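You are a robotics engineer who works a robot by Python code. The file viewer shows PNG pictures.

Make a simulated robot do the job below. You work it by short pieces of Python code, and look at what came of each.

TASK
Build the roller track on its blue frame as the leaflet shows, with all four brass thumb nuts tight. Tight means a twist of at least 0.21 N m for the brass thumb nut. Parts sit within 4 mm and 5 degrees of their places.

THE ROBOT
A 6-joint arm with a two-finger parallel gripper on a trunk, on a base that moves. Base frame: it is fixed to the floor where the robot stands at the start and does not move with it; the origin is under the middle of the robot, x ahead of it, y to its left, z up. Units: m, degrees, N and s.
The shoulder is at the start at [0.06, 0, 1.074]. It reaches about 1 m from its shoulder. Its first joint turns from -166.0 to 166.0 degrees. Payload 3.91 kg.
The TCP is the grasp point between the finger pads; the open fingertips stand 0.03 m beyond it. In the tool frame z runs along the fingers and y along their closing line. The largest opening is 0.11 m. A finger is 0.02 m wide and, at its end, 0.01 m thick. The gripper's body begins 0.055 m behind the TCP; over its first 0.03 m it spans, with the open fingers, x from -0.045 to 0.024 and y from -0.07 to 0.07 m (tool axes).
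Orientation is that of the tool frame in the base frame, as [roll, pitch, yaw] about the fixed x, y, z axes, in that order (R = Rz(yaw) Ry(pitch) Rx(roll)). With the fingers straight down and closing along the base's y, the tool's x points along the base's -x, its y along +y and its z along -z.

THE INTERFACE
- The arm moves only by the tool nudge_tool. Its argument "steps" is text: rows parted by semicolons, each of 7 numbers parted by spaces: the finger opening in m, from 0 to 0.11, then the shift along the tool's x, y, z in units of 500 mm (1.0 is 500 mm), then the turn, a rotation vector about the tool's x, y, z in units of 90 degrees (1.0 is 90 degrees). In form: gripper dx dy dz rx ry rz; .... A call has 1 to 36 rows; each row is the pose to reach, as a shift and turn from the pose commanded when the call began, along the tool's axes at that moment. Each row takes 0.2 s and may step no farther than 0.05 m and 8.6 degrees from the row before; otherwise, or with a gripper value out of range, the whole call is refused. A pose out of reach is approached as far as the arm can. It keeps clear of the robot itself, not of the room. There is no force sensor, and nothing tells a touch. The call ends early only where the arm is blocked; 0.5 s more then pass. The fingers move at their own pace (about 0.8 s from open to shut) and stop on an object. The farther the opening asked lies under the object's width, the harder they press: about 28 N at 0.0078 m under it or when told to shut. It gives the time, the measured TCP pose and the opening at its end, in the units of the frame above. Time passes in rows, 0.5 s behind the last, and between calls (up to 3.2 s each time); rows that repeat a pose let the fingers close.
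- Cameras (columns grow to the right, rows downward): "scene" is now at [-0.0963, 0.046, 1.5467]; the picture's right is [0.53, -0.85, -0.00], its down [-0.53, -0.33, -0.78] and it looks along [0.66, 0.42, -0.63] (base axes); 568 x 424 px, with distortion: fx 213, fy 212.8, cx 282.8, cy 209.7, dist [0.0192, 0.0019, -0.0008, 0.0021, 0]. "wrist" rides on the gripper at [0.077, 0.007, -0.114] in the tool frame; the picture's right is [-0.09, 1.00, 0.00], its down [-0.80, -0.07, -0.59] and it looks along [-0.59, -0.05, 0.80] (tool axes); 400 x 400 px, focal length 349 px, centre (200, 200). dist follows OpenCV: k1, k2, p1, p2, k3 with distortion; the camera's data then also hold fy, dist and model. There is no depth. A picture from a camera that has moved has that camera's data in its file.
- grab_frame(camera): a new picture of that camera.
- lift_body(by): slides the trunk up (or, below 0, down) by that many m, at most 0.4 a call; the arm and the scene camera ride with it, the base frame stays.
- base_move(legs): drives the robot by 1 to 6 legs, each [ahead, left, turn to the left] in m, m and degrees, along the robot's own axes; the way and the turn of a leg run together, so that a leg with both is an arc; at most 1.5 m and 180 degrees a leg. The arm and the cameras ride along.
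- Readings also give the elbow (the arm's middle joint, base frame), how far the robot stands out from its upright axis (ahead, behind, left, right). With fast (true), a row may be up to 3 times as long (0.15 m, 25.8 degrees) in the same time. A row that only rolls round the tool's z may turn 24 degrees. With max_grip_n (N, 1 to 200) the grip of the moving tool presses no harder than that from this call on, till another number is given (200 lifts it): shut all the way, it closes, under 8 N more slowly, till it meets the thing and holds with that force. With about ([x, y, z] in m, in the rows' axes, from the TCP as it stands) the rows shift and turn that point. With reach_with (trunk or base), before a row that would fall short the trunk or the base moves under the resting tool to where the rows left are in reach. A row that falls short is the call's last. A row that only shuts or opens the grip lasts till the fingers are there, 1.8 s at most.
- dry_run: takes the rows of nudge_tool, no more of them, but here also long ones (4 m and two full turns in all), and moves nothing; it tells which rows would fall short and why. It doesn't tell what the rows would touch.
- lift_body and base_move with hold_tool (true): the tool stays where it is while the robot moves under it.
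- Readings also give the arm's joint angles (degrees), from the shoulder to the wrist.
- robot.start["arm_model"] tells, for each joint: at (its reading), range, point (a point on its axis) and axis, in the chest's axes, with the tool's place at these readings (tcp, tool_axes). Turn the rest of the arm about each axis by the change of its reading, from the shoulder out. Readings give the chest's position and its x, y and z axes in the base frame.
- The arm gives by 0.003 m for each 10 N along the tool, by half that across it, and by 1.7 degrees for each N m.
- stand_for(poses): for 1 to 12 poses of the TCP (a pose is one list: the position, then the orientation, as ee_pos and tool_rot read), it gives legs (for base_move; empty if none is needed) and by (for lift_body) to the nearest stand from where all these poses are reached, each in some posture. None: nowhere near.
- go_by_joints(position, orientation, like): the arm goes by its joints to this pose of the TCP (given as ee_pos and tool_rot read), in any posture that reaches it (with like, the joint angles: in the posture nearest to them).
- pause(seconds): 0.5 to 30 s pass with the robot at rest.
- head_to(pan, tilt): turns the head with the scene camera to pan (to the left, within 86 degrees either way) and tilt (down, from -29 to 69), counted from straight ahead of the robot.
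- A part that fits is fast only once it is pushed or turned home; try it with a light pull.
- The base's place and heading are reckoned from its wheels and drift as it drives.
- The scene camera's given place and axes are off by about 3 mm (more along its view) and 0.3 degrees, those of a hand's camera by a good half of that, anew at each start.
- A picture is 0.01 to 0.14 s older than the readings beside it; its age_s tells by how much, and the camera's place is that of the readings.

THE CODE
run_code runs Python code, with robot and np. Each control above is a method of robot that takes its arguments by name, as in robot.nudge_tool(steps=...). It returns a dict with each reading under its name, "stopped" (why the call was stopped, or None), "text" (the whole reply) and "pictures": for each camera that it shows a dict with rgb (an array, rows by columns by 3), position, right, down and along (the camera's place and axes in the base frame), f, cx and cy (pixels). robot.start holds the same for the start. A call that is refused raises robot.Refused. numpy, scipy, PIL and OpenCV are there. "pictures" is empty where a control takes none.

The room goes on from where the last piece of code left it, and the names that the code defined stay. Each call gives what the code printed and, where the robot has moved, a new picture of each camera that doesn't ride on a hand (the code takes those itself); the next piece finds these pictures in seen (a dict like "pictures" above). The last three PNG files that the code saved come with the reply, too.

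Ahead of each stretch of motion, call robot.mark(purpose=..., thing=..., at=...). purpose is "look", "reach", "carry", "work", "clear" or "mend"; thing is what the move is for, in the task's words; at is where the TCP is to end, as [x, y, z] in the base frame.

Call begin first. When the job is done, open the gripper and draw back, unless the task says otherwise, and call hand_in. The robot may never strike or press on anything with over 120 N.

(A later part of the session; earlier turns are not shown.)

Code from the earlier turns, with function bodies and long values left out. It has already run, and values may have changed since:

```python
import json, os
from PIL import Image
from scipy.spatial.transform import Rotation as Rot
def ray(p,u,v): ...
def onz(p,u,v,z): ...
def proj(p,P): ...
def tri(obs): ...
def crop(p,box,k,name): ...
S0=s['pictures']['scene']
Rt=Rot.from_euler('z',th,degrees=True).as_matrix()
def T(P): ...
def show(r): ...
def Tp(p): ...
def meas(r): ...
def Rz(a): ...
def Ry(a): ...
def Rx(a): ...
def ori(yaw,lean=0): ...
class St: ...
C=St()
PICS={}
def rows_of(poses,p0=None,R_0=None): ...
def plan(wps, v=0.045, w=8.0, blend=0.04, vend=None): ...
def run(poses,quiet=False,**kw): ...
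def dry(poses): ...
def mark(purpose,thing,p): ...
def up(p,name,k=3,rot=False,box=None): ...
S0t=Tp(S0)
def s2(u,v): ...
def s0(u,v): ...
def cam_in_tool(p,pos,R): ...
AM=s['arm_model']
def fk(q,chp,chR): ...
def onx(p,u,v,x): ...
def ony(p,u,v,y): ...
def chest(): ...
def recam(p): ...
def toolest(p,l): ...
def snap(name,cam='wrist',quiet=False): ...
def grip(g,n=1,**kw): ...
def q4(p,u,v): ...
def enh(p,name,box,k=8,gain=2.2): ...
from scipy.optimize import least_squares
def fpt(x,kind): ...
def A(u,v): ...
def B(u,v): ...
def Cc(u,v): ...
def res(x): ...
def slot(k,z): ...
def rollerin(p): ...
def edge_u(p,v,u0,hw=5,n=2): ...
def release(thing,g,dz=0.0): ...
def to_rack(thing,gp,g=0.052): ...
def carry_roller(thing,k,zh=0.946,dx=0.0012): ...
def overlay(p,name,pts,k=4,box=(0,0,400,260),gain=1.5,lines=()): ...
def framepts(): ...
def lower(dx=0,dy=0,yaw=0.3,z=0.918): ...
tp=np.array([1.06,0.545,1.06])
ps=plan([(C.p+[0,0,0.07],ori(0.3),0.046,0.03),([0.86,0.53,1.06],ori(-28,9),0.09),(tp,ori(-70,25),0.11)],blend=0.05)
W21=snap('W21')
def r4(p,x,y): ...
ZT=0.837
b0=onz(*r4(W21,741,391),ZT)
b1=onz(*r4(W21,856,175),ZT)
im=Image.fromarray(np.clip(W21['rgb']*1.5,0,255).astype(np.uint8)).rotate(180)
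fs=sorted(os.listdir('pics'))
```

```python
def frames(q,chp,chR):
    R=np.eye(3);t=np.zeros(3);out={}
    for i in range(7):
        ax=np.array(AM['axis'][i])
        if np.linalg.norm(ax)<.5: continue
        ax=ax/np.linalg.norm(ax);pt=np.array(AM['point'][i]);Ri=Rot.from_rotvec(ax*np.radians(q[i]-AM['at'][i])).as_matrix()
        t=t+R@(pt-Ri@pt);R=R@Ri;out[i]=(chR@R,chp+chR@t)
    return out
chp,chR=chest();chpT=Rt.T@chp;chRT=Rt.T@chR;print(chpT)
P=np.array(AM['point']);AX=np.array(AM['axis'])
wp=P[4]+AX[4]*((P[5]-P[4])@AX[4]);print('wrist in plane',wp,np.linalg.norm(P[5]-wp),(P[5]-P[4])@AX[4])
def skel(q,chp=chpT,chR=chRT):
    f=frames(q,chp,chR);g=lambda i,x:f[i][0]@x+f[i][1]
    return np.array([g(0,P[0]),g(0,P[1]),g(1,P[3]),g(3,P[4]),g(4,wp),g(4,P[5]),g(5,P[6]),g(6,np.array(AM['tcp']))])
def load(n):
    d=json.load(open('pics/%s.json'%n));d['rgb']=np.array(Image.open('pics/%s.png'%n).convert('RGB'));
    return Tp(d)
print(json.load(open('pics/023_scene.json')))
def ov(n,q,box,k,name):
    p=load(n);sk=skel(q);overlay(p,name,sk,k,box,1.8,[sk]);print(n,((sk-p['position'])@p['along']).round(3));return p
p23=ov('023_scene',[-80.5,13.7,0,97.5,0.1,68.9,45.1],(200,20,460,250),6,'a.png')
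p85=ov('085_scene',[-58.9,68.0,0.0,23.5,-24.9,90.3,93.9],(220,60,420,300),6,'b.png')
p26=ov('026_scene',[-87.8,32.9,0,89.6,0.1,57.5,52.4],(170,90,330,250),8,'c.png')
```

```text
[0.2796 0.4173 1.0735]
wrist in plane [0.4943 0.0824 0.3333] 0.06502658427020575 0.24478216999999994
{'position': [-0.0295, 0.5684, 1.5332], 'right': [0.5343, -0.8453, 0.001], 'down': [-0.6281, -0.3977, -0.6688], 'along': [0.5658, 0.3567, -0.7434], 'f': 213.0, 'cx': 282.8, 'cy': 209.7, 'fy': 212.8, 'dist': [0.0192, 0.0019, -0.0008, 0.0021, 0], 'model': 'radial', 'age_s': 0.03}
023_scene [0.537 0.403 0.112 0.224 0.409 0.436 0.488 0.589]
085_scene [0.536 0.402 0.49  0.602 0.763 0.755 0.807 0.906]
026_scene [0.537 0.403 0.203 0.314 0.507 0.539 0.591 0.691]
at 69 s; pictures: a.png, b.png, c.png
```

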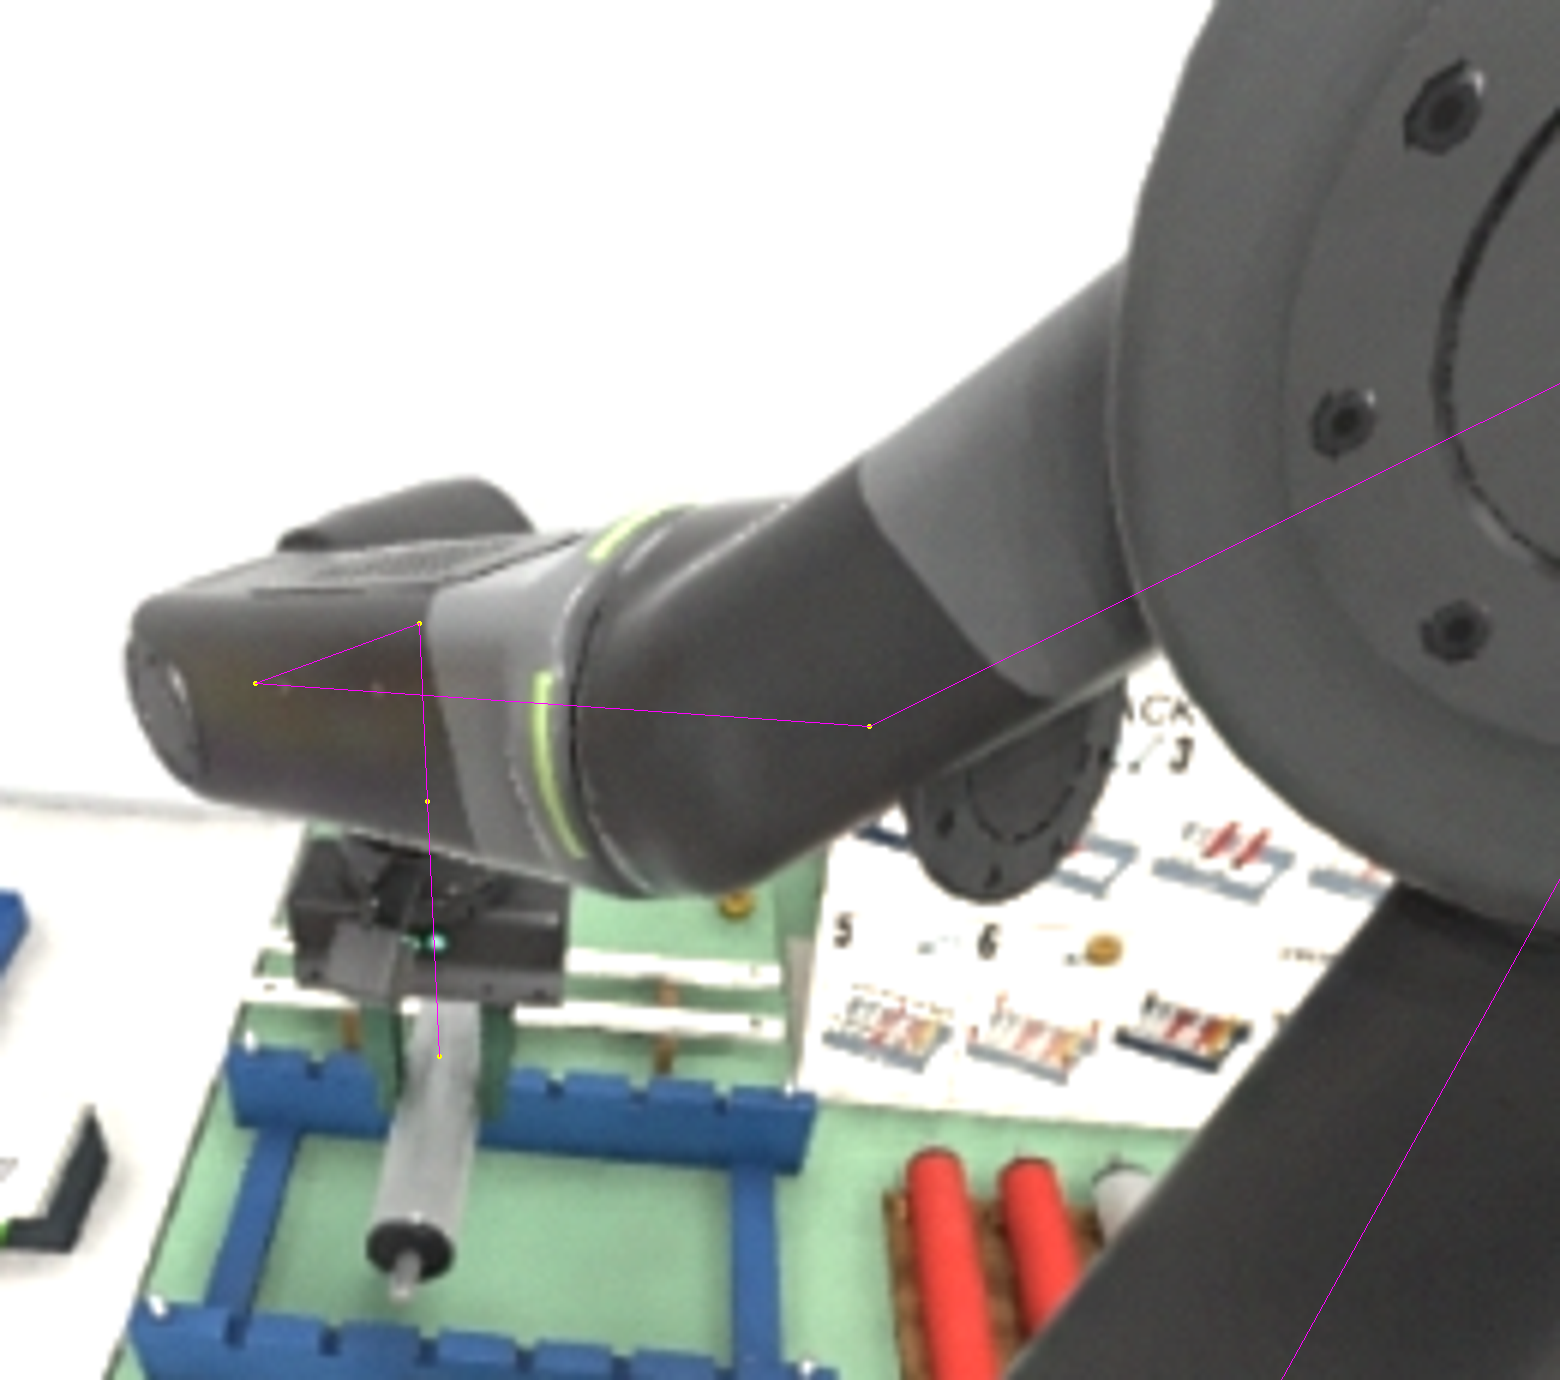

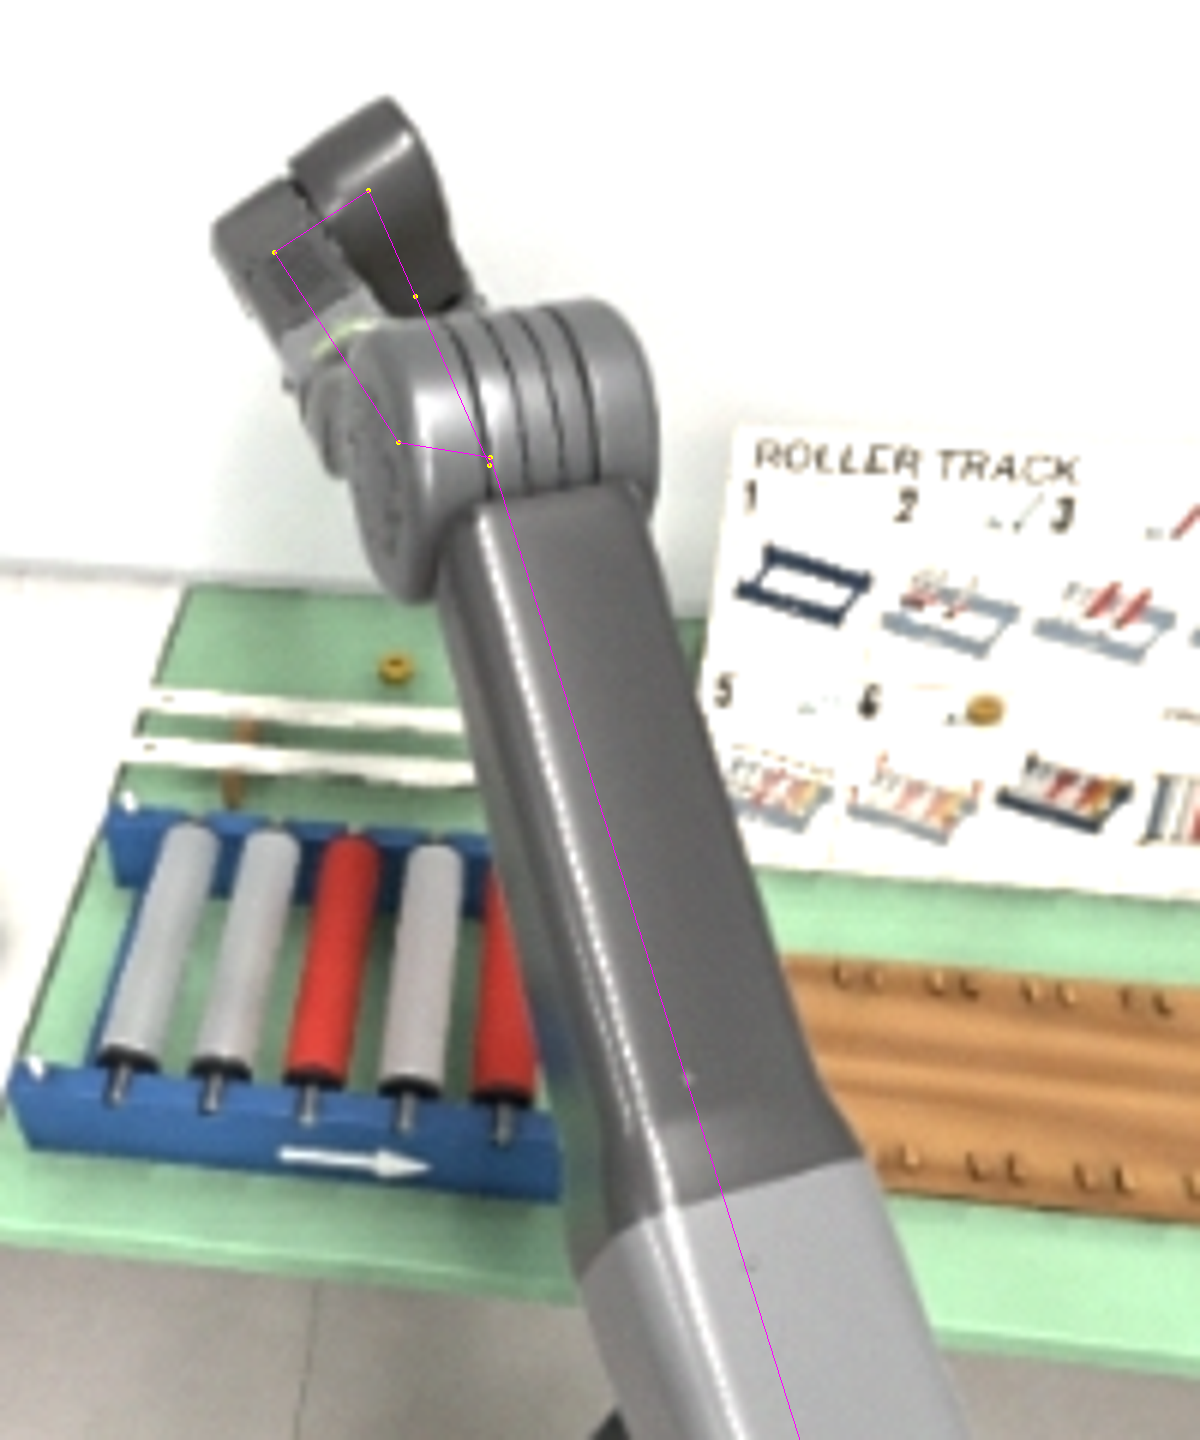

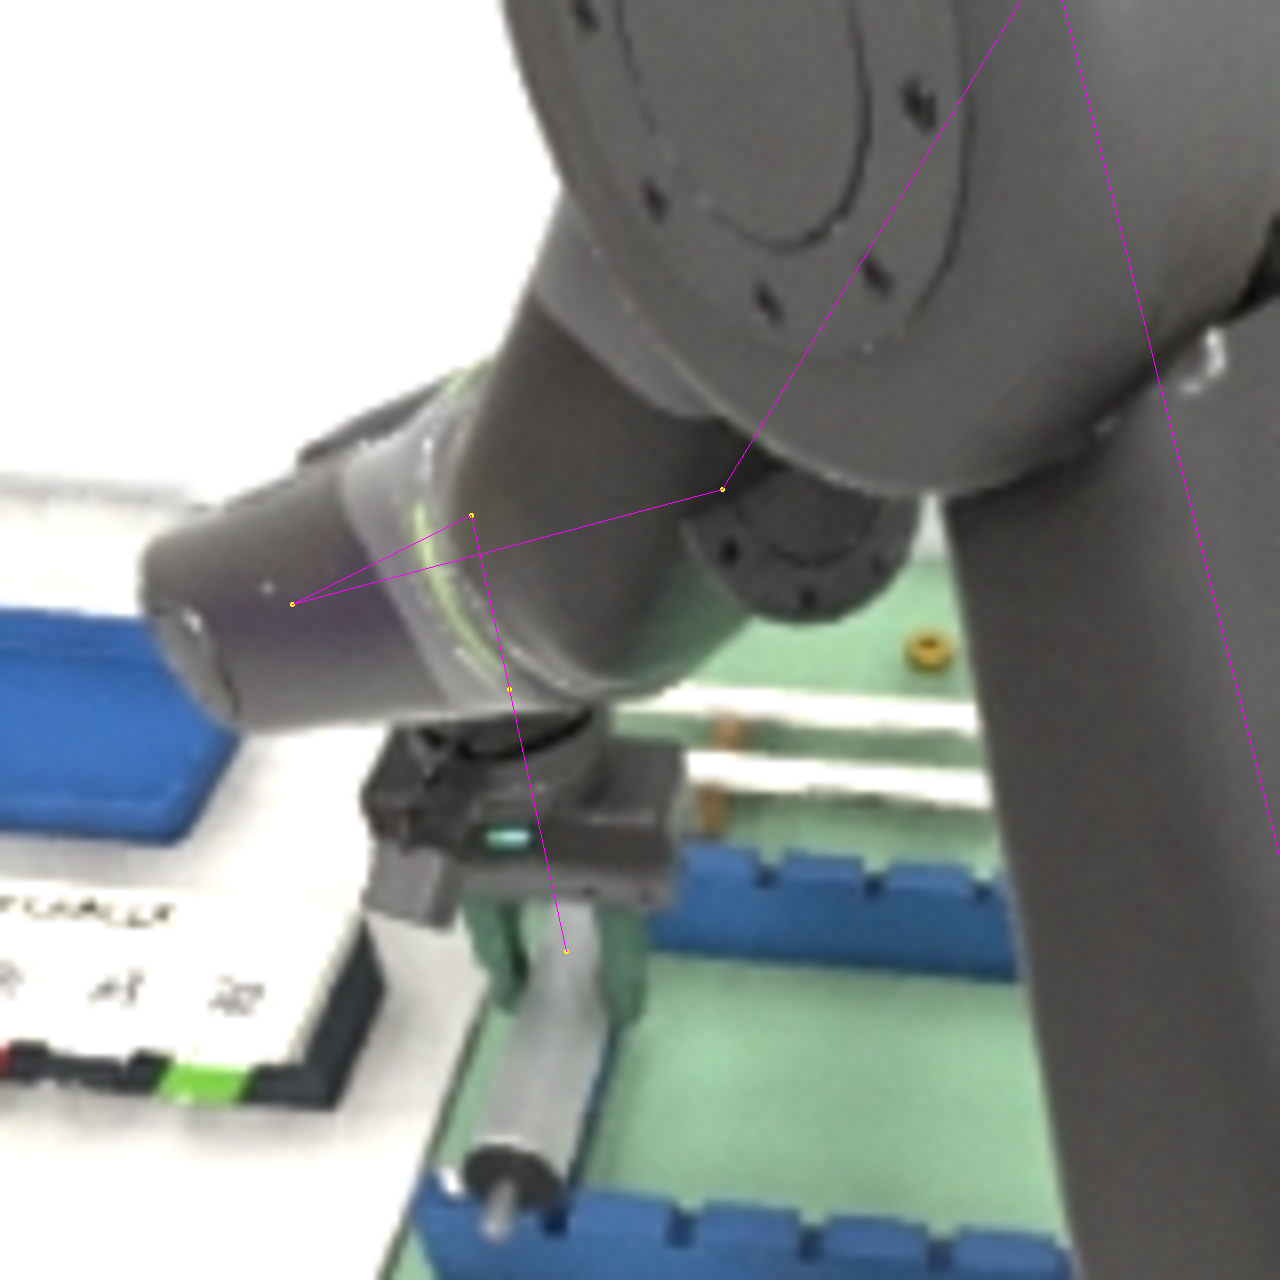

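```python
S20=PICS['S20']
def e8(x,y): return (S20,400+x/8,110+y/8)
print('cc topL',tri([e8(585,117),(S0t,1049/3,415/3)]),'botL',tri([e8(402,683),(S0t,1033/3,576/3)]))
print('rt topR',tri([e8(440,212),(S0t,992/3,436/3)]),'botR',tri([e8(266,805),(S0t,978/3,603/3)]))
# leaflet plane from W21 left edge
for x,y in [(1228,18),(1315,195),(1420,420),(1598,765),(1213,18),(1480,560)]: print(ony(*r4(W21,x,y),0.379))
for x,y in [(938,485),(1030,245),(1110,25),(1478,560)]: print('gusset',ony(*r4(W21,x,y),0.2955))
enh(S20,'a.png',(230,280,430,424),8,1.8);enh(S0t,'b.png',(230,310,430,424),8,1.8)
```

```text
cc topL (array([ 1.17  , -0.1543,  1.0992]), [0.0009383688876983896, 0.0009383688876985209]) botL (array([ 1.0206, -0.1573,  0.8351]), [0.0005391541017557372, 0.0005391541017553645])
rt topR (array([ 1.0604, -0.0428,  1.0995]), [0.00066278881541621, 0.0006627888154158995]) botR (array([ 0.9079, -0.0447,  0.8413]), [0.00021892463827927005, 0.00021892463827928775])
[1.0188 0.379  1.035 ]
[0.9972 0.379  0.9975]
[0.9679 0.379  0.9447]
[0.9117 0.379  0.8505]
[1.0217 0.379  1.0348]
[0.9489 0.379  0.9081]
gusset [1.0901 0.2955 0.8395]
gusset [1.0642 0.2955 0.9329]
gusset [1.0461 0.2955 1.002 ]
gusset [0.926  0.2955 0.8408]
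at 69 s; pictures: a.png, b.png
```

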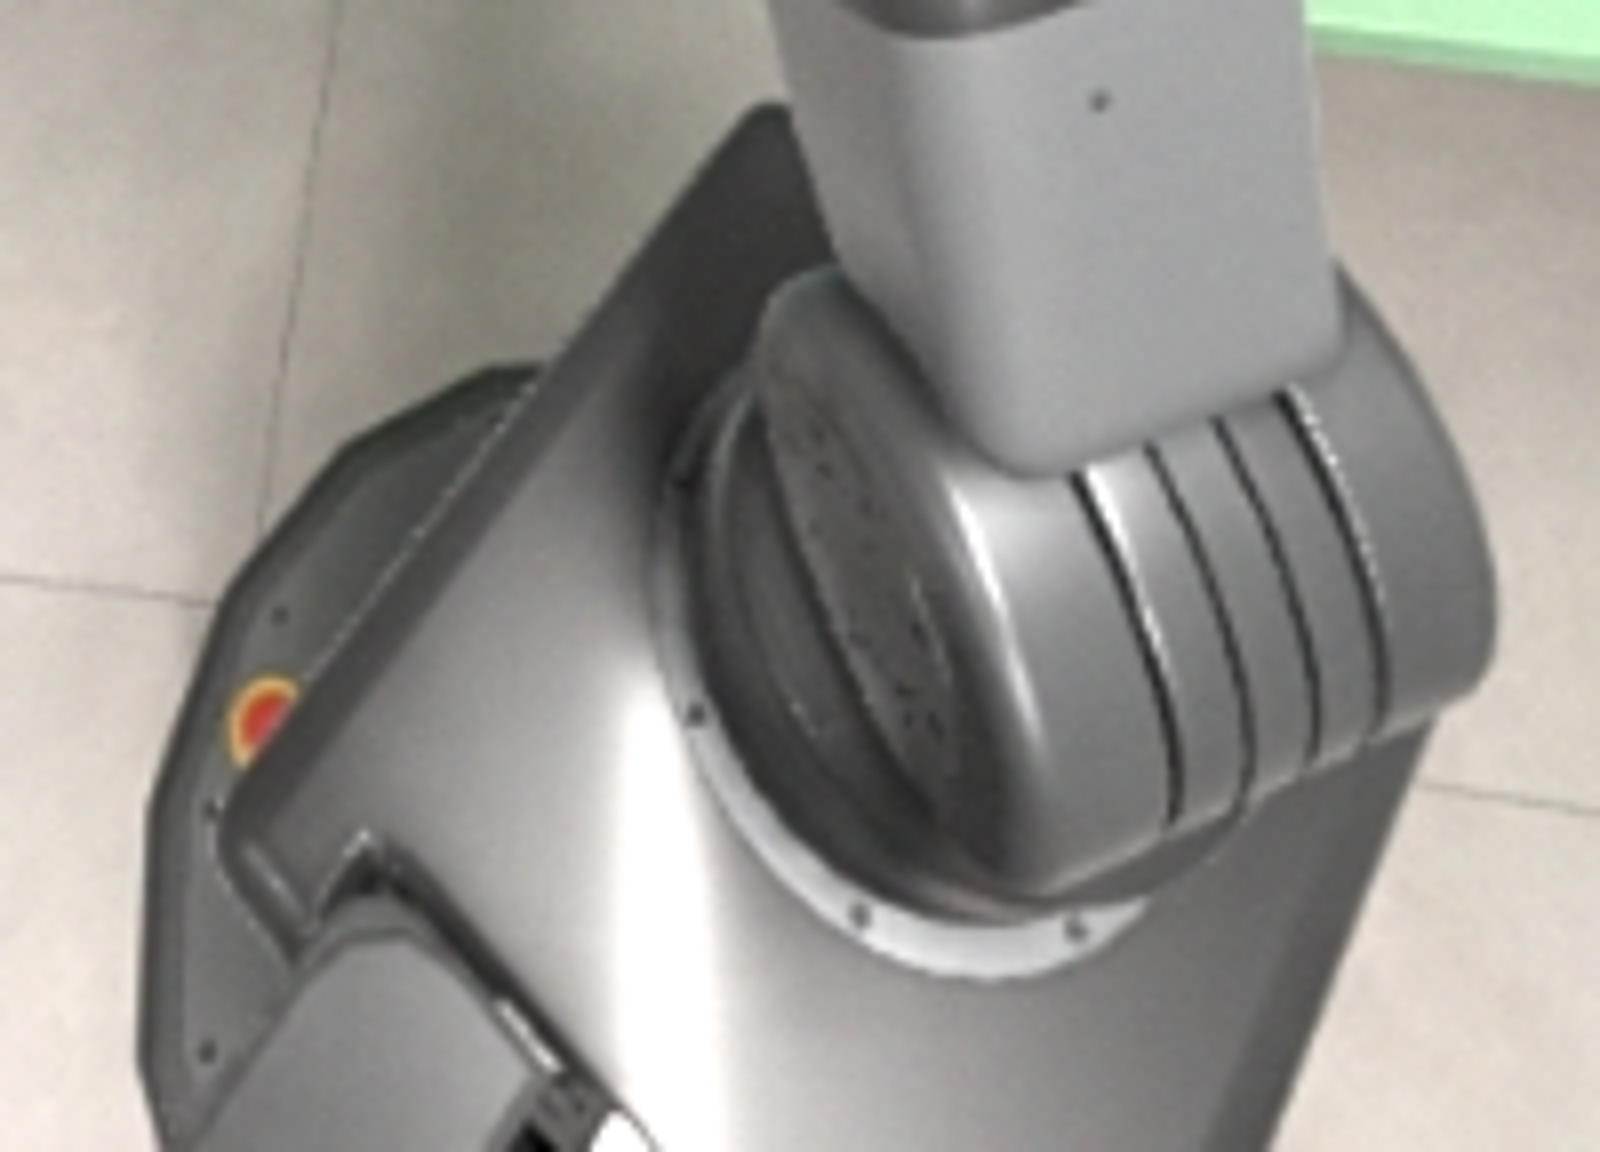

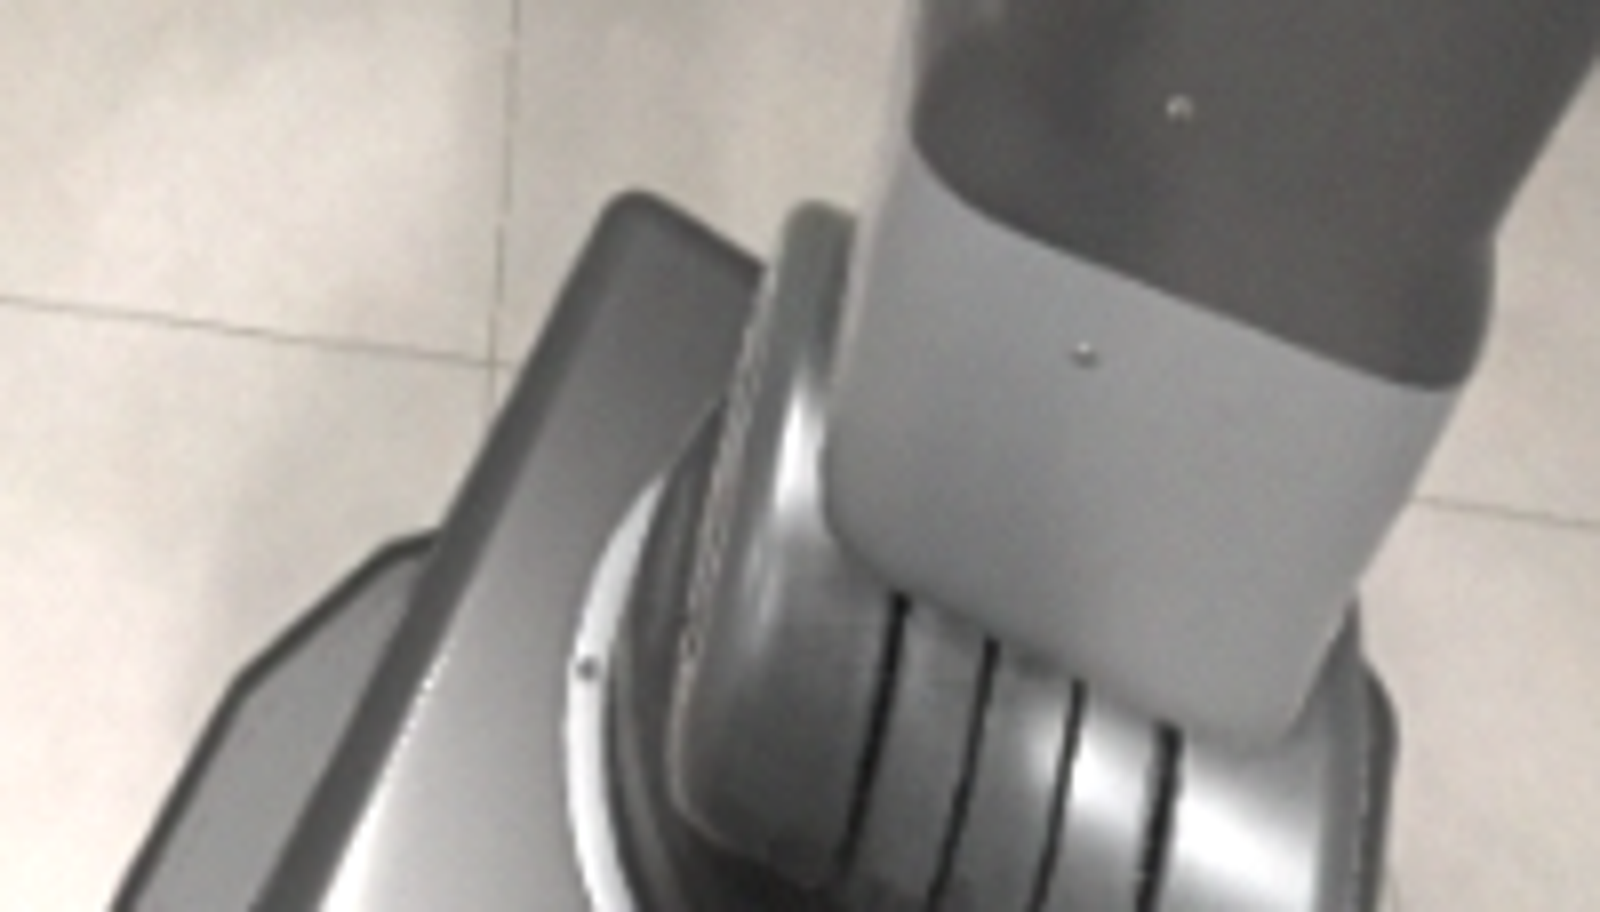

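```python
def tochest(X): return chRT.T@(X-chpT)+[0,0,chpT[2]]
for z in (0.86,0.885,0.9):
    print(z,[tochest(onz(S20,230+x/8,280+y/8,z)).round(3) for x,y in [(222,840),(745,115),(775,100),(1265,1150),(1432,730),(380,860),(640,1130),(300,950),(660,620),(980,978)]])
print([tochest(onz(S20,230+x/8,280+y/8,0.3)).round(3) for x,y in [(140,1050),(148,810),(220,600),(345,445),(500,365)]])
for z in (0.885,): print([onz(S0,230+x/8,310+y/8,z).round(3) for x,y in [(610,205),(640,190),(765,265),(250,905)]])
LO=np.array(AM['range'])[:,0];HI=np.array(AM['range'])[:,1];IDX=[0,1,3,4,5,6]
def ik(p,R,chp,chR,q0):
    def f(x):
        q=np.zeros(7);q[IDX]=x;fp,fR=fk(q,chp,chR)
        return np.r_[(fp-p)*10,Rot.from_matrix(fR@R.T).as_rotvec()]
    x0=np.clip(np.array(q0,float)[IDX],LO[IDX]+.1,HI[IDX]-.1)
    o=least_squares(f,x0,bounds=(LO[IDX],HI[IDX]));q=np.zeros(7);q[IDX]=o.x
    return q,np.linalg.norm(o.fun)
import time;t0=time.time();print(ik(C.p,C.R,chpT,chRT,[-50,50,0,60,0,50,60]),time.time()-t0)
```

```text
0.86 [array([-0.127,  0.121,  0.86 ]), array([0.159, 0.127, 0.86 ]), array([0.171, 0.121, 0.86 ]), array([ 0.022, -0.138,  0.86 ]), array([ 0.145, -0.139,  0.86 ]), array([-0.099,  0.082,  0.86 ]), array([-0.092, -0.009,  0.86 ]), array([-0.129,  0.086,  0.86 ]), array([0.006, 0.055, 0.86 ]), array([-0.001, -0.064,  0.86 ])]
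0.885 [array([-0.127,  0.119,  0.885]), array([0.149, 0.124, 0.885]), array([0.161, 0.119, 0.885]), array([ 0.017, -0.131,  0.885]), array([ 0.136, -0.132,  0.885]), array([-0.099,  0.081,  0.885]), array([-0.092, -0.007,  0.885]), array([-0.128,  0.085,  0.885]), array([0.001, 0.055, 0.885]), array([-0.005, -0.059,  0.885])]
0.9 [array([-0.127,  0.117,  0.9  ]), array([0.143, 0.122, 0.9  ]), array([0.155, 0.117, 0.9  ]), array([ 0.014, -0.127,  0.9  ]), array([ 0.13 , -0.127,  0.9  ]), array([-0.1  ,  0.081,  0.9  ]), array([-0.093, -0.006,  0.9  ]), array([-0.128,  0.084,  0.9  ]), array([-0.001,  0.055,  0.9  ]), array([-0.007, -0.057,  0.9  ])]
[array([-0.227,  0.149,  0.3  ]), array([-0.16 ,  0.218,  0.3  ]), array([-0.066,  0.258,  0.3  ]), array([0.043, 0.258, 0.3  ]), array([0.143, 0.214, 0.3  ])]
[array([0.151, 0.124, 0.885]), array([0.161, 0.117, 0.885]), array([0.163, 0.07 , 0.885]), array([-0.057,  0.128,  0.885])]
(array([-58.8821,  68.5004,   0.    ,  22.9177, -24.8937,  90.2279,  93.9201]), np.float64(1.4399334763994357e-14)) 0.07513928413391113
at 69 s; pictures: none, as the robot has not moved
```

```python
from scipy.optimize import minimize, differential_evolution
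# analytic skeleton: planar arm + offset wrist, via fast numeric-free IK
SH=P[1].copy()
er=np.array([0.9824,0.1866,0]);er/=np.linalg.norm(er)
def pl(v): return np.array([(v-SH)@er,(v-SH)[2]])
E0=pl(P[3]);W0_=pl(wp);A0=pl(P[4]);L1=np.linalg.norm(E0);L2=np.linalg.norm(W0_-E0)
def rot2(v,a): return np.array([v[0]*np.cos(a)-v[1]*np.sin(a),v[0]*np.sin(a)+v[1]*np.cos(a)])
def arm(p,R,sh,flip=1):
    z=R[:,2];w5=p-0.205*z;wpp=w5.copy()
    for it in range(12):
        d=wpp-sh;rr=np.hypot(d[0],d[1]);e=np.array([d[0]/rr,d[1]/rr,0]);D=np.hypot(rr,d[2])
        Dc=min(D,0.788)
        a=np.arctan2(d[2],rr)+np.arccos((L1**2+Dc**2-L2**2)/(2*L1*Dc));E=L1*np.array([np.cos(a),np.sin(a)])
        fw=np.array([rr,d[2]])-E;da=np.arctan2(fw[1],fw[0])-np.arctan2(*(W0_-E0)[::-1]);A_=E+rot2(A0-E0,da)
        to3=lambda v:sh+e*v[0]+np.array([0,0,v[1]])
        f=wpp-to3(A_);f/=np.linalg.norm(f);n=np.cross(f,z)*flip;sn=np.linalg.norm(n);n/=sn
        new=w5+0.065*n
        if np.linalg.norm(new-wpp)<2e-4: wpp=new;break
        wpp=0.5*(wpp+new)
    left=np.array([-e[1],e[0],0]);j4=np.degrees(np.arccos(np.clip(n@left,-1,1)))
    return dict(E=to3(E),A=to3(A_),wp=wpp,w5=w5,D=D,j4=j4,j5=np.degrees(np.arccos(f@z)),f=f,n=n)
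def boxpts(x,y,z,n=(4,5,3)):
    return np.array([[a,b,c] for a in np.linspace(*x,n[0]) for b in np.linspace(*y,n[1]) for c in np.linspace(*z,n[2])])
BODY=boxpts((-0.045,0.03),(-0.059,0.059),(-0.115,-0.055));CAMB=boxpts((0.04,0.10),(-0.02,0.03),(-0.145,-0.10),(3,2,2))
def spheres(p,R,a,g):
    S=[];
    for t in np.linspace(0,1,9): S.append(np.r_[a['A']+(a['wp']-a['A'])*t,0.047-0.009*t])
    for t in (0,.5): S.append(np.r_[a['E']+(a['A']-a['E'])*t,0.065-0.02*t])
    S.append(np.r_[a['wp']+a['f']*0.01+a['n']*0.005,0.04])
    for t in np.linspace(-0.015,0.085,5): S.append(np.r_[a['w5']+R[:,2]*t,0.041])
    S.append(np.r_[(a['w5']+a['wp'])/2,0.04])
    F_=np.array([[x,sg*(g/2+th_),z] for x in(-.01,.01) for sg in(1,-1) for th_,z in((0.009,0.024),(0.014,0),(0.014,-0.055))])
    Q=np.vstack([BODY,CAMB,F_])@R.T+p
    return np.vstack([S,np.c_[Q,np.zeros(len(Q))]])
def dbox(Q,c,Rb,h):
    q=np.abs((Q-c)@Rb)-h
    return np.linalg.norm(np.maximum(q,0),axis=1)+np.minimum(q.max(1),0)
Rl=Ry(30)
OBS=dict(leaf=(np.array([0.9855,0.167,0.968]),Rl,np.array([0.003,0.213,0.153])),cc=(np.array([1.097,-0.37,0.967]),Rl,np.array([0.003,0.215,0.153])),
 g1=(np.array([1.01,0.293,0.92]),Ry(-15),np.array([0.058,0.004,0.11])),g2=(np.array([1.01,0.036,0.92]),Ry(-15),np.array([0.058,0.004,0.11])),
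 ccg=(np.array([1.12,-0.24,0.92]),Ry(-15),np.array([0.058,0.004,0.11])),
 bars=(np.array([0.972,0.6,0.858]),np.eye(3),np.array([0.042,0.21,0.022])),frame=(np.array([0.733,0.586,0.883]),np.eye(3),np.array([0.12,0.205,0.047])))
def clear(S,detail=False):
    d={k:(dbox(S[:,:3],*o)-S[:,3]).min() for k,o in OBS.items()}
    d['wall']=(1.222-S[:,0]-S[:,3]).min();d['table']=(S[:-12,2]-S[:-12,3]).min()-0.837
    return d if detail else min(d.values())
a=arm(C.p,C.R,chpT+chRT@SH);print(a,skel([-58.9,68.0,0.0,23.5,-24.9,90.3,93.9])[2:6])
def nutpose(N,psi,beta):
    R=ori(psi,beta);return np.array([N[0],N[1],0.846+0.004*abs(np.sin(np.radians(beta)))])-R[:,2]*0.018,R
def best(N,shx,betas,flip=1,seed=0,yr=(-0.5,0.9)):
    def f(x):
        p,R=nutpose(N,x[0],x[1]);a=arm(p,R,np.array([shx,x[2],x[3]]),flip)
        return -min(clear(spheres(p,R,a,0.05)),0.785-a['D'],(160-a['j4'])*0.002,(112-a['j5'])*0.002,(a['j5']-12)*0.002)+abs(x[1])*2e-5
    o=differential_evolution(f,[(-180,180),betas,yr,(0.9,1.122)],seed=seed,maxiter=25,popsize=10,polish=False)
    p,R=nutpose(N,*o.x[:2]);a=arm(p,R,np.array([shx,*o.x[2:]]),flip)
    print(N,shx,flip,'clear %.3f'%-o.fun,o.x.round(3),'D %.3f j4 %.0f j5 %.0f'%(a['D'],a['j4'],a['j5']),{k:round(float(v),3) for k,v in clear(spheres(p,R,a,0.05),True).items() if v<0.03})
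t0=time.time()
ND=(1.154,-0.006);NC=(1.164,0.335);NB=(1.131,0.423)
for shx in(0.45,0.54,0.62):
    best(ND,shx,(-0.1,0.1));best(ND,shx,(-45,45))
best(ND,0.45,(-45,45),-1)
print(time.time()-t0)
```

```text
{'E': array([0.6777, 0.5362, 1.2772]), 'A': array([0.7821, 0.5819, 1.2244]), 'wp': array([1.0061, 0.6801, 1.2184]), 'w5': array([1.0304, 0.6264, 1.2458]), 'D': np.float64(0.7546781071882964), 'j4': np.float64(24.94608107087504), 'j5': np.float64(90.27335031754312), 'f': array([ 0.9157,  0.4011, -0.0244]), 'n': array([-0.3732,  0.8264, -0.4216])} [[0.6758 0.5357 1.2808]
 [0.7801 0.5814 1.2278]
 [1.0042 0.6796 1.2212]
 [1.0286 0.6259 1.2486]]
(1.154, -0.006) 0.45 1 clear -0.025 [-25.368  -0.085   0.155   1.122] D 0.722 j4 0 j5 66 {'leaf': -0.025, 'g2': 0.013, 'wall': 0.002}
(1.154, -0.006) 0.45 1 clear 0.005 [56.665 41.934 -0.269  1.08 ] D 0.662 j4 49 j5 35 {'leaf': 0.006, 'cc': 0.005, 'wall': 0.027}
(1.154, -0.006) 0.54 1 clear -0.001 [115.851   0.062   0.204   1.122] D 0.648 j4 0 j5 54 {'leaf': -0.001, 'g2': 0.026, 'wall': 0.002}
(1.154, -0.006) 0.54 1 clear 0.005 [87.406 15.414  0.018  1.121] D 0.629 j4 19 j5 54 {'leaf': 0.006, 'cc': 0.014, 'g2': 0.03, 'wall': 0.006}
(1.154, -0.006) 0.62 1 clear 0.014 [ 3.936 -0.     0.12   1.122] D 0.547 j4 0 j5 40 {'leaf': 0.014, 'g2': 0.015, 'wall': 0.014}
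(1.154, -0.006) 0.62 1 clear 0.019 [-135.177  -44.833   -0.156    1.024] D 0.474 j4 85 j5 26 {'leaf': 0.024, 'cc': 0.02, 'g2': 0.027}
(1.154, -0.006) 0.45 -1 clear 0.023 [41.655 43.474  0.169  1.06 ] D 0.618 j4 119 j5 48 {'leaf': 0.024, 'cc': 0.024, 'g2': 0.024, 'table': 0.029}
26.609309196472168
at 69 s; pictures: none, as the robot has not moved
```

```python
def platepose(Yg,h,alpha,beta,side):
    # side=-1: camera on +Y side (yaw -90); lean beta>0: wrist on the camera's side
    Ra=Ry(-alpha);R=Ra@ori(90*side,beta);p=np.array([1.1748,Yg,0.837])+Ra@np.array([0,0,h]);return p,R
def bestp(shx,side,Yr,br,seed=0,yr=(-0.3,0.9),h=0.082,ar=(0,14)):
    def f(x):
        p,R=platepose(x[0],h,x[1],x[2],side);a=arm(p,R,np.array([shx,x[3],x[4]]))
        return -min(clear(spheres(p,R,a,0.046)),0.785-a['D'],(160-a['j4'])*0.002,(112-a['j5'])*0.002,(a['j5']-12)*0.002)+abs(x[2])*1e-5
    o=differential_evolution(f,[Yr,ar,br,yr,(0.9,1.122)],seed=seed,maxiter=25,popsize=10,polish=False)
    p,R=platepose(o.x[0],h,o.x[1],o.x[2],side);a=arm(p,R,np.array([shx,*o.x[3:]]))
    print(shx,side,'clear %.3f'%-o.fun,o.x.round(3),'D %.3f j4 %.0f j5 %.0f'%(a['D'],a['j4'],a['j5']),{k:round(float(v),3) for k,v in clear(spheres(p,R,a,0.046),True).items() if v<0.03})
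for shx in(0.45,0.54,0.62,0.66):
    bestp(shx,-1,(0.16,0.161),(-0.1,0.1));bestp(shx,-1,(0.16,0.161),(-45,45));
bestp(0.45,-1,(0.16,0.23),(0,60))
for shx in(0.45,0.54,0.62): best(NC,shx,(-0.1,0.1))
best(NB,0.45,(-0.1,0.1));best(ND,0.66,(-0.1,0.1))
```

```text
0.45 -1 clear 0.011 [ 0.16   9.398 -0.088  0.39   1.122] D 0.714 j4 3 j5 60 {'leaf': 0.011, 'wall': 0.011}
0.45 -1 clear 0.015 [ 0.16  11.467 -9.696  0.246  1.119] D 0.683 j4 13 j5 55 {'leaf': 0.015, 'wall': 0.015}
0.54 -1 clear 0.016 [ 0.16  11.24  -0.002  0.554  1.099] D 0.700 j4 6 j5 59 {'leaf': 0.016, 'wall': 0.016}
0.54 -1 clear 0.016 [ 0.16  11.236  0.081  0.308  1.119] D 0.596 j4 2 j5 41 {'leaf': 0.016, 'wall': 0.016}
0.62 -1 clear 0.016 [ 0.16  11.241  0.012  0.438  1.113] D 0.572 j4 7 j5 40 {'leaf': 0.016, 'wall': 0.016}
0.62 -1 clear 0.016 [ 0.161 11.238  0.046  0.313  1.109] D 0.521 j4 3 j5 33 {'leaf': 0.016, 'wall': 0.016}
0.66 -1 clear 0.016 [ 0.16  11.237 -0.017  0.461  1.087] D 0.552 j4 8 j5 41 {'leaf': 0.016, 'wall': 0.016}
0.66 -1 clear 0.016 [ 0.16  11.23   0.01   0.337  1.081] D 0.493 j4 5 j5 33 {'leaf': 0.016, 'wall': 0.016}
0.45 -1 clear 0.014 [ 0.213 13.974 41.86   0.721  0.999] D 0.755 j4 40 j5 55 {'leaf': 0.015, 'g1': 0.023, 'wall': 0.015}
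(1.164, 0.335) 0.45 1 clear -0.003 [10.833  0.098  0.524  1.12 ] D 0.737 j4 0 j5 69 {'leaf': -0.003, 'g1': 0.011, 'wall': -0.003}
(1.164, 0.335) 0.54 1 clear 0.006 [3.18  0.061 0.435 1.122] D 0.631 j4 0 j5 51 {'leaf': 0.006, 'g1': 0.014, 'wall': 0.006}
(1.164, 0.335) 0.62 1 clear 0.013 [-0.025  0.073  0.364  1.12 ] D 0.543 j4 0 j5 40 {'leaf': 0.015, 'g1': 0.019, 'wall': 0.013}
(1.131, 0.423) 0.45 1 clear 0.039 [-7.387  0.015  0.344  0.927] D 0.697 j4 0 j5 78 {}
(1.154, -0.006) 0.66 1 clear 0.018 [5.481 0.098 0.088 1.108] D 0.500 j4 0 j5 36 {'leaf': 0.018, 'g2': 0.018, 'wall': 0.018}
at 69 s; pictures: none, as the robot has not moved
```

```python
mark('reach','yellow stop plate',C.p+[0,0,0.05])
z0=C.r['chest position'][2]
r=robot.lift_body(by=0.05);show(r);print(r['trunk travel left (down, up)'])
C.p=C.p+[0,0,0.05];C.r=r
tp=np.array([0.67,0.74,1.07])
ps=plan([(tp,ori(-122,33),0.11)]);dry(ps)
mark('look','room between the trunk and the table',tp)
run(ps)
W22=snap('W22');enh(dict(rgb=W22['rgb'][::-1,::-1]),'a.png',(0,140,400,400),4,1.6)
```

```text
{'stopped': None, 't': 70.1, 'ee_pos': [0.7214, 0.948, 1.1099], 'tool_rot': [-179.6, 24.9, 135.8], 'gripper_width': 0.108, 'joint angles': [-58.9, 68.0, 0.0, 23.3, -24.9, 90.5, 93.7], 'robot x, y, heading': [0.0718, 0.4957, -9.7], 'chest position': [0.0729, 0.4982, 1.1205]}
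[-0.539, 0.001]
would fall short: row 11 (row 11: joint 6 at its end (1 is at the shoulder); short by 0.022 m and 3.0 degrees; no clear posture reaches the last pose from here; it does with the base -0.071 m ahead and 0.071 to the left; it does with the tool turned by [-1.0, -12.0, 8.0] degrees about the base axes; with reach_with the robot looks for a place from which the rows are in reach)
t 72.7 stop None cmd [0.67 0.74 1.07] err mm [18.9418 -9.6329  3.3   ] deg [0.34 0.38 3.1 ] w 0.108 J [-88.2, 49.6, 0.0, 65.3, -4.0, 97.7, 172.3] chz 1.1219
W22 tool-cmd mm [ 18.6447 -10.4918   3.3753] deg [0.36 0.42 3.1 ] | parts [array([18.9, -9.6,  3.3]), array([ 17.4, -11.7,   3.2]), array([ 19.6, -10.2,   3.6])]
at 73 s; pictures: scene, a.png
```

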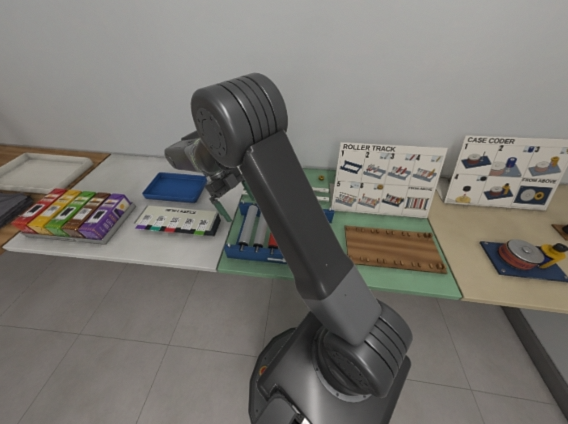

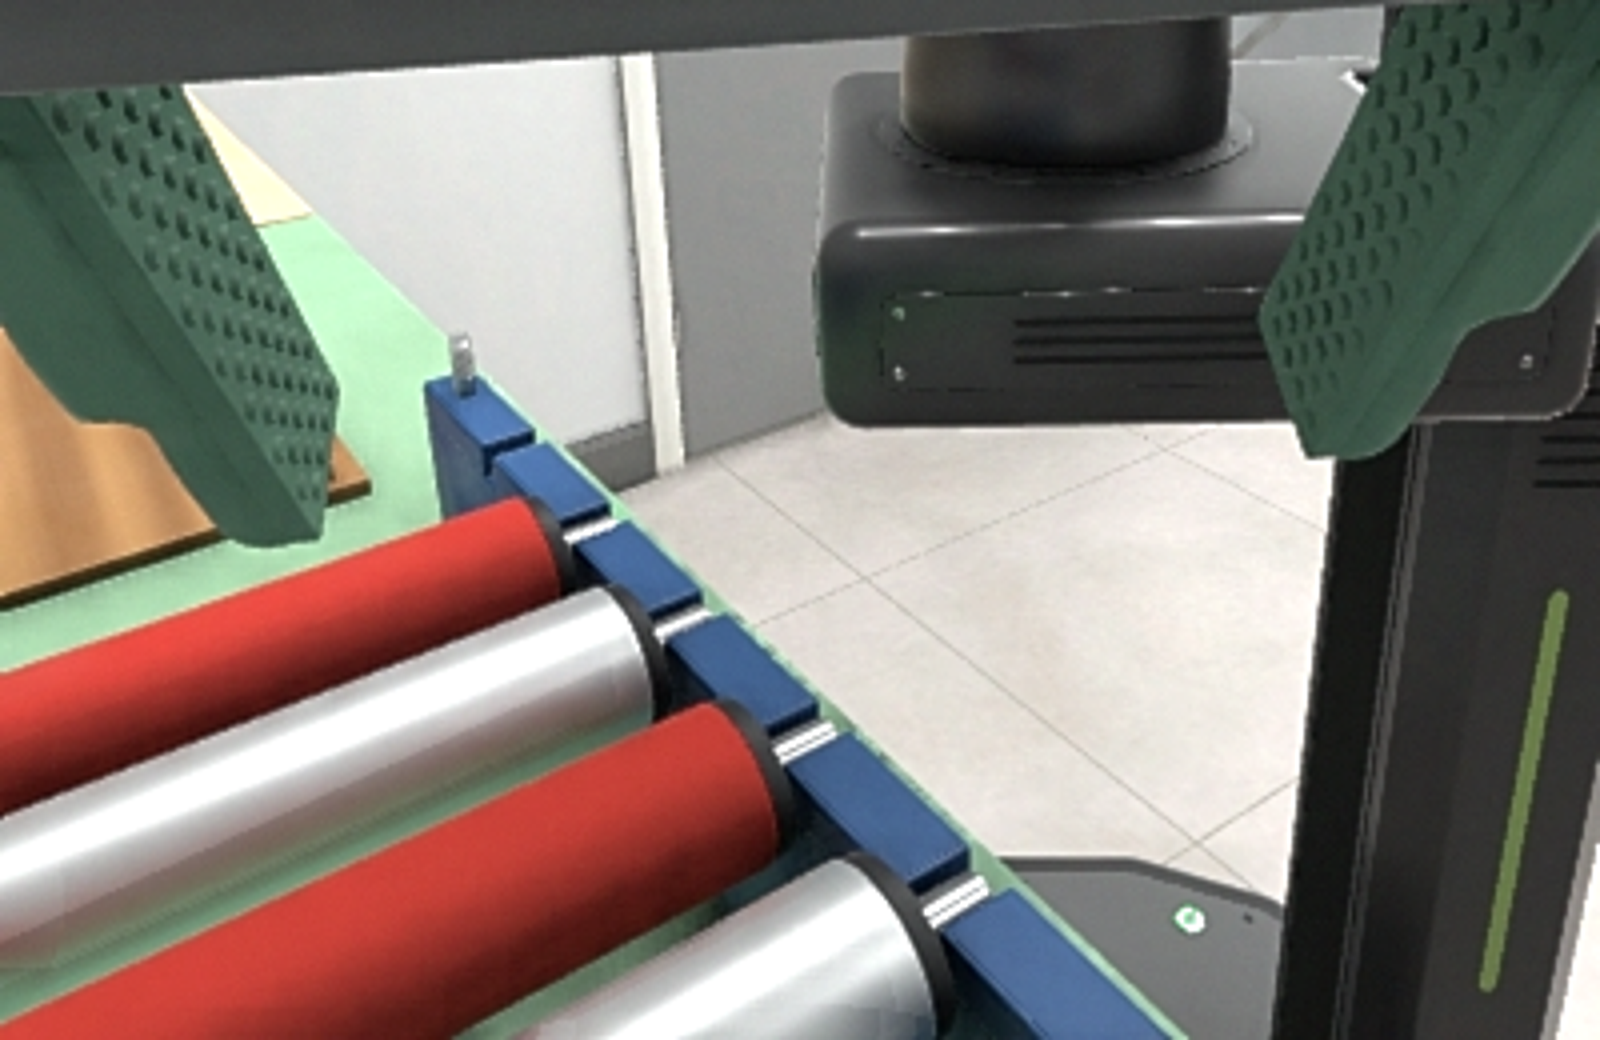

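```python
chp2=Rt.T@np.array(C.r['chest position']);chR2=Rt.T@np.array(C.r['chest axes']).T
def onplane(p,u,v,X0,n):
    o,d=ray(p,u,v);return o+d*((X0-o)@n)/(d@n)
for x,y in [(850,426),(1200,422),(1540,417),(850,232),(1250,220),(820,300),(1595,350),(1335,480),(1410,440),(1285,900)]:
    out=[]
    for yy in (0.125,0.11,0.08):
        X=onplane(*r4(W22,x,y),chp2+chR2[:,1]*yy,chR2[:,1]);c=chR2.T@(X-chp2);out.append([round(c[0],3),round(X[2],3)])
    print(x,y,np.array(out).tolist())
overlay(W22,'a.png',framepts())
print(C.r['text'])
```

```text
850 426 [[0.158, 0.862], [0.159, 0.854], [0.159, 0.838]]
1200 422 [[0.021, 0.861], [0.017, 0.853], [0.009, 0.837]]
1540 417 [[-0.109, 0.861], [-0.117, 0.853], [-0.133, 0.837]]
850 232 [[0.156, 0.944], [0.156, 0.939], [0.157, 0.928]]
1250 220 [[0.008, 0.945], [0.004, 0.94], [-0.005, 0.929]]
820 300 [[0.168, 0.917], [0.169, 0.91], [0.17, 0.897]]
1595 350 [[-0.126, 0.889], [-0.134, 0.882], [-0.151, 0.868]]
1335 480 [[-0.034, 0.834], [-0.039, 0.825], [-0.051, 0.807]]
1410 440 [[-0.061, 0.852], [-0.067, 0.843], [-0.08, 0.827]]
1285 900 [[-0.032, 0.616], [-0.038, 0.601], [-0.049, 0.57]]
t: 72.7
ee_pos: [0.3062, 0.9562, 1.0733]
tool_rot: [-179.4, 32.9, 87.0]
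gripper_width: 0.108
joint angles: [-88.2, 49.6, 0.0, 65.3, -4.0, 97.7, 172.3]
elbow: [0.1931, 0.7733, 1.4408]
out of reach, approached as far as the arm can: row 11 (row 11: joint 6 at its end (1 is at the shoulder); short by 0.022 m and 3.0 degrees)
joints allow a turn about the tool's z of: [0.0, -340.0]
trunk travel left (down, up): [-0.539, 0.001]
robot x, y, heading: [0.0718, 0.4957, -9.7]
stands out: [0.28, 0.28, 0.655, 0.28]
chest position: [0.0716, 0.4982, 1.1219]
chest axes: [[0.9858, -0.1679, 0.0002], [0.1679, 0.9858, -0.0022], [0.0002, 0.0022, 1.0]]
head pan, tilt: [42.0, 48.0]
at 73 s; pictures: a.png
```

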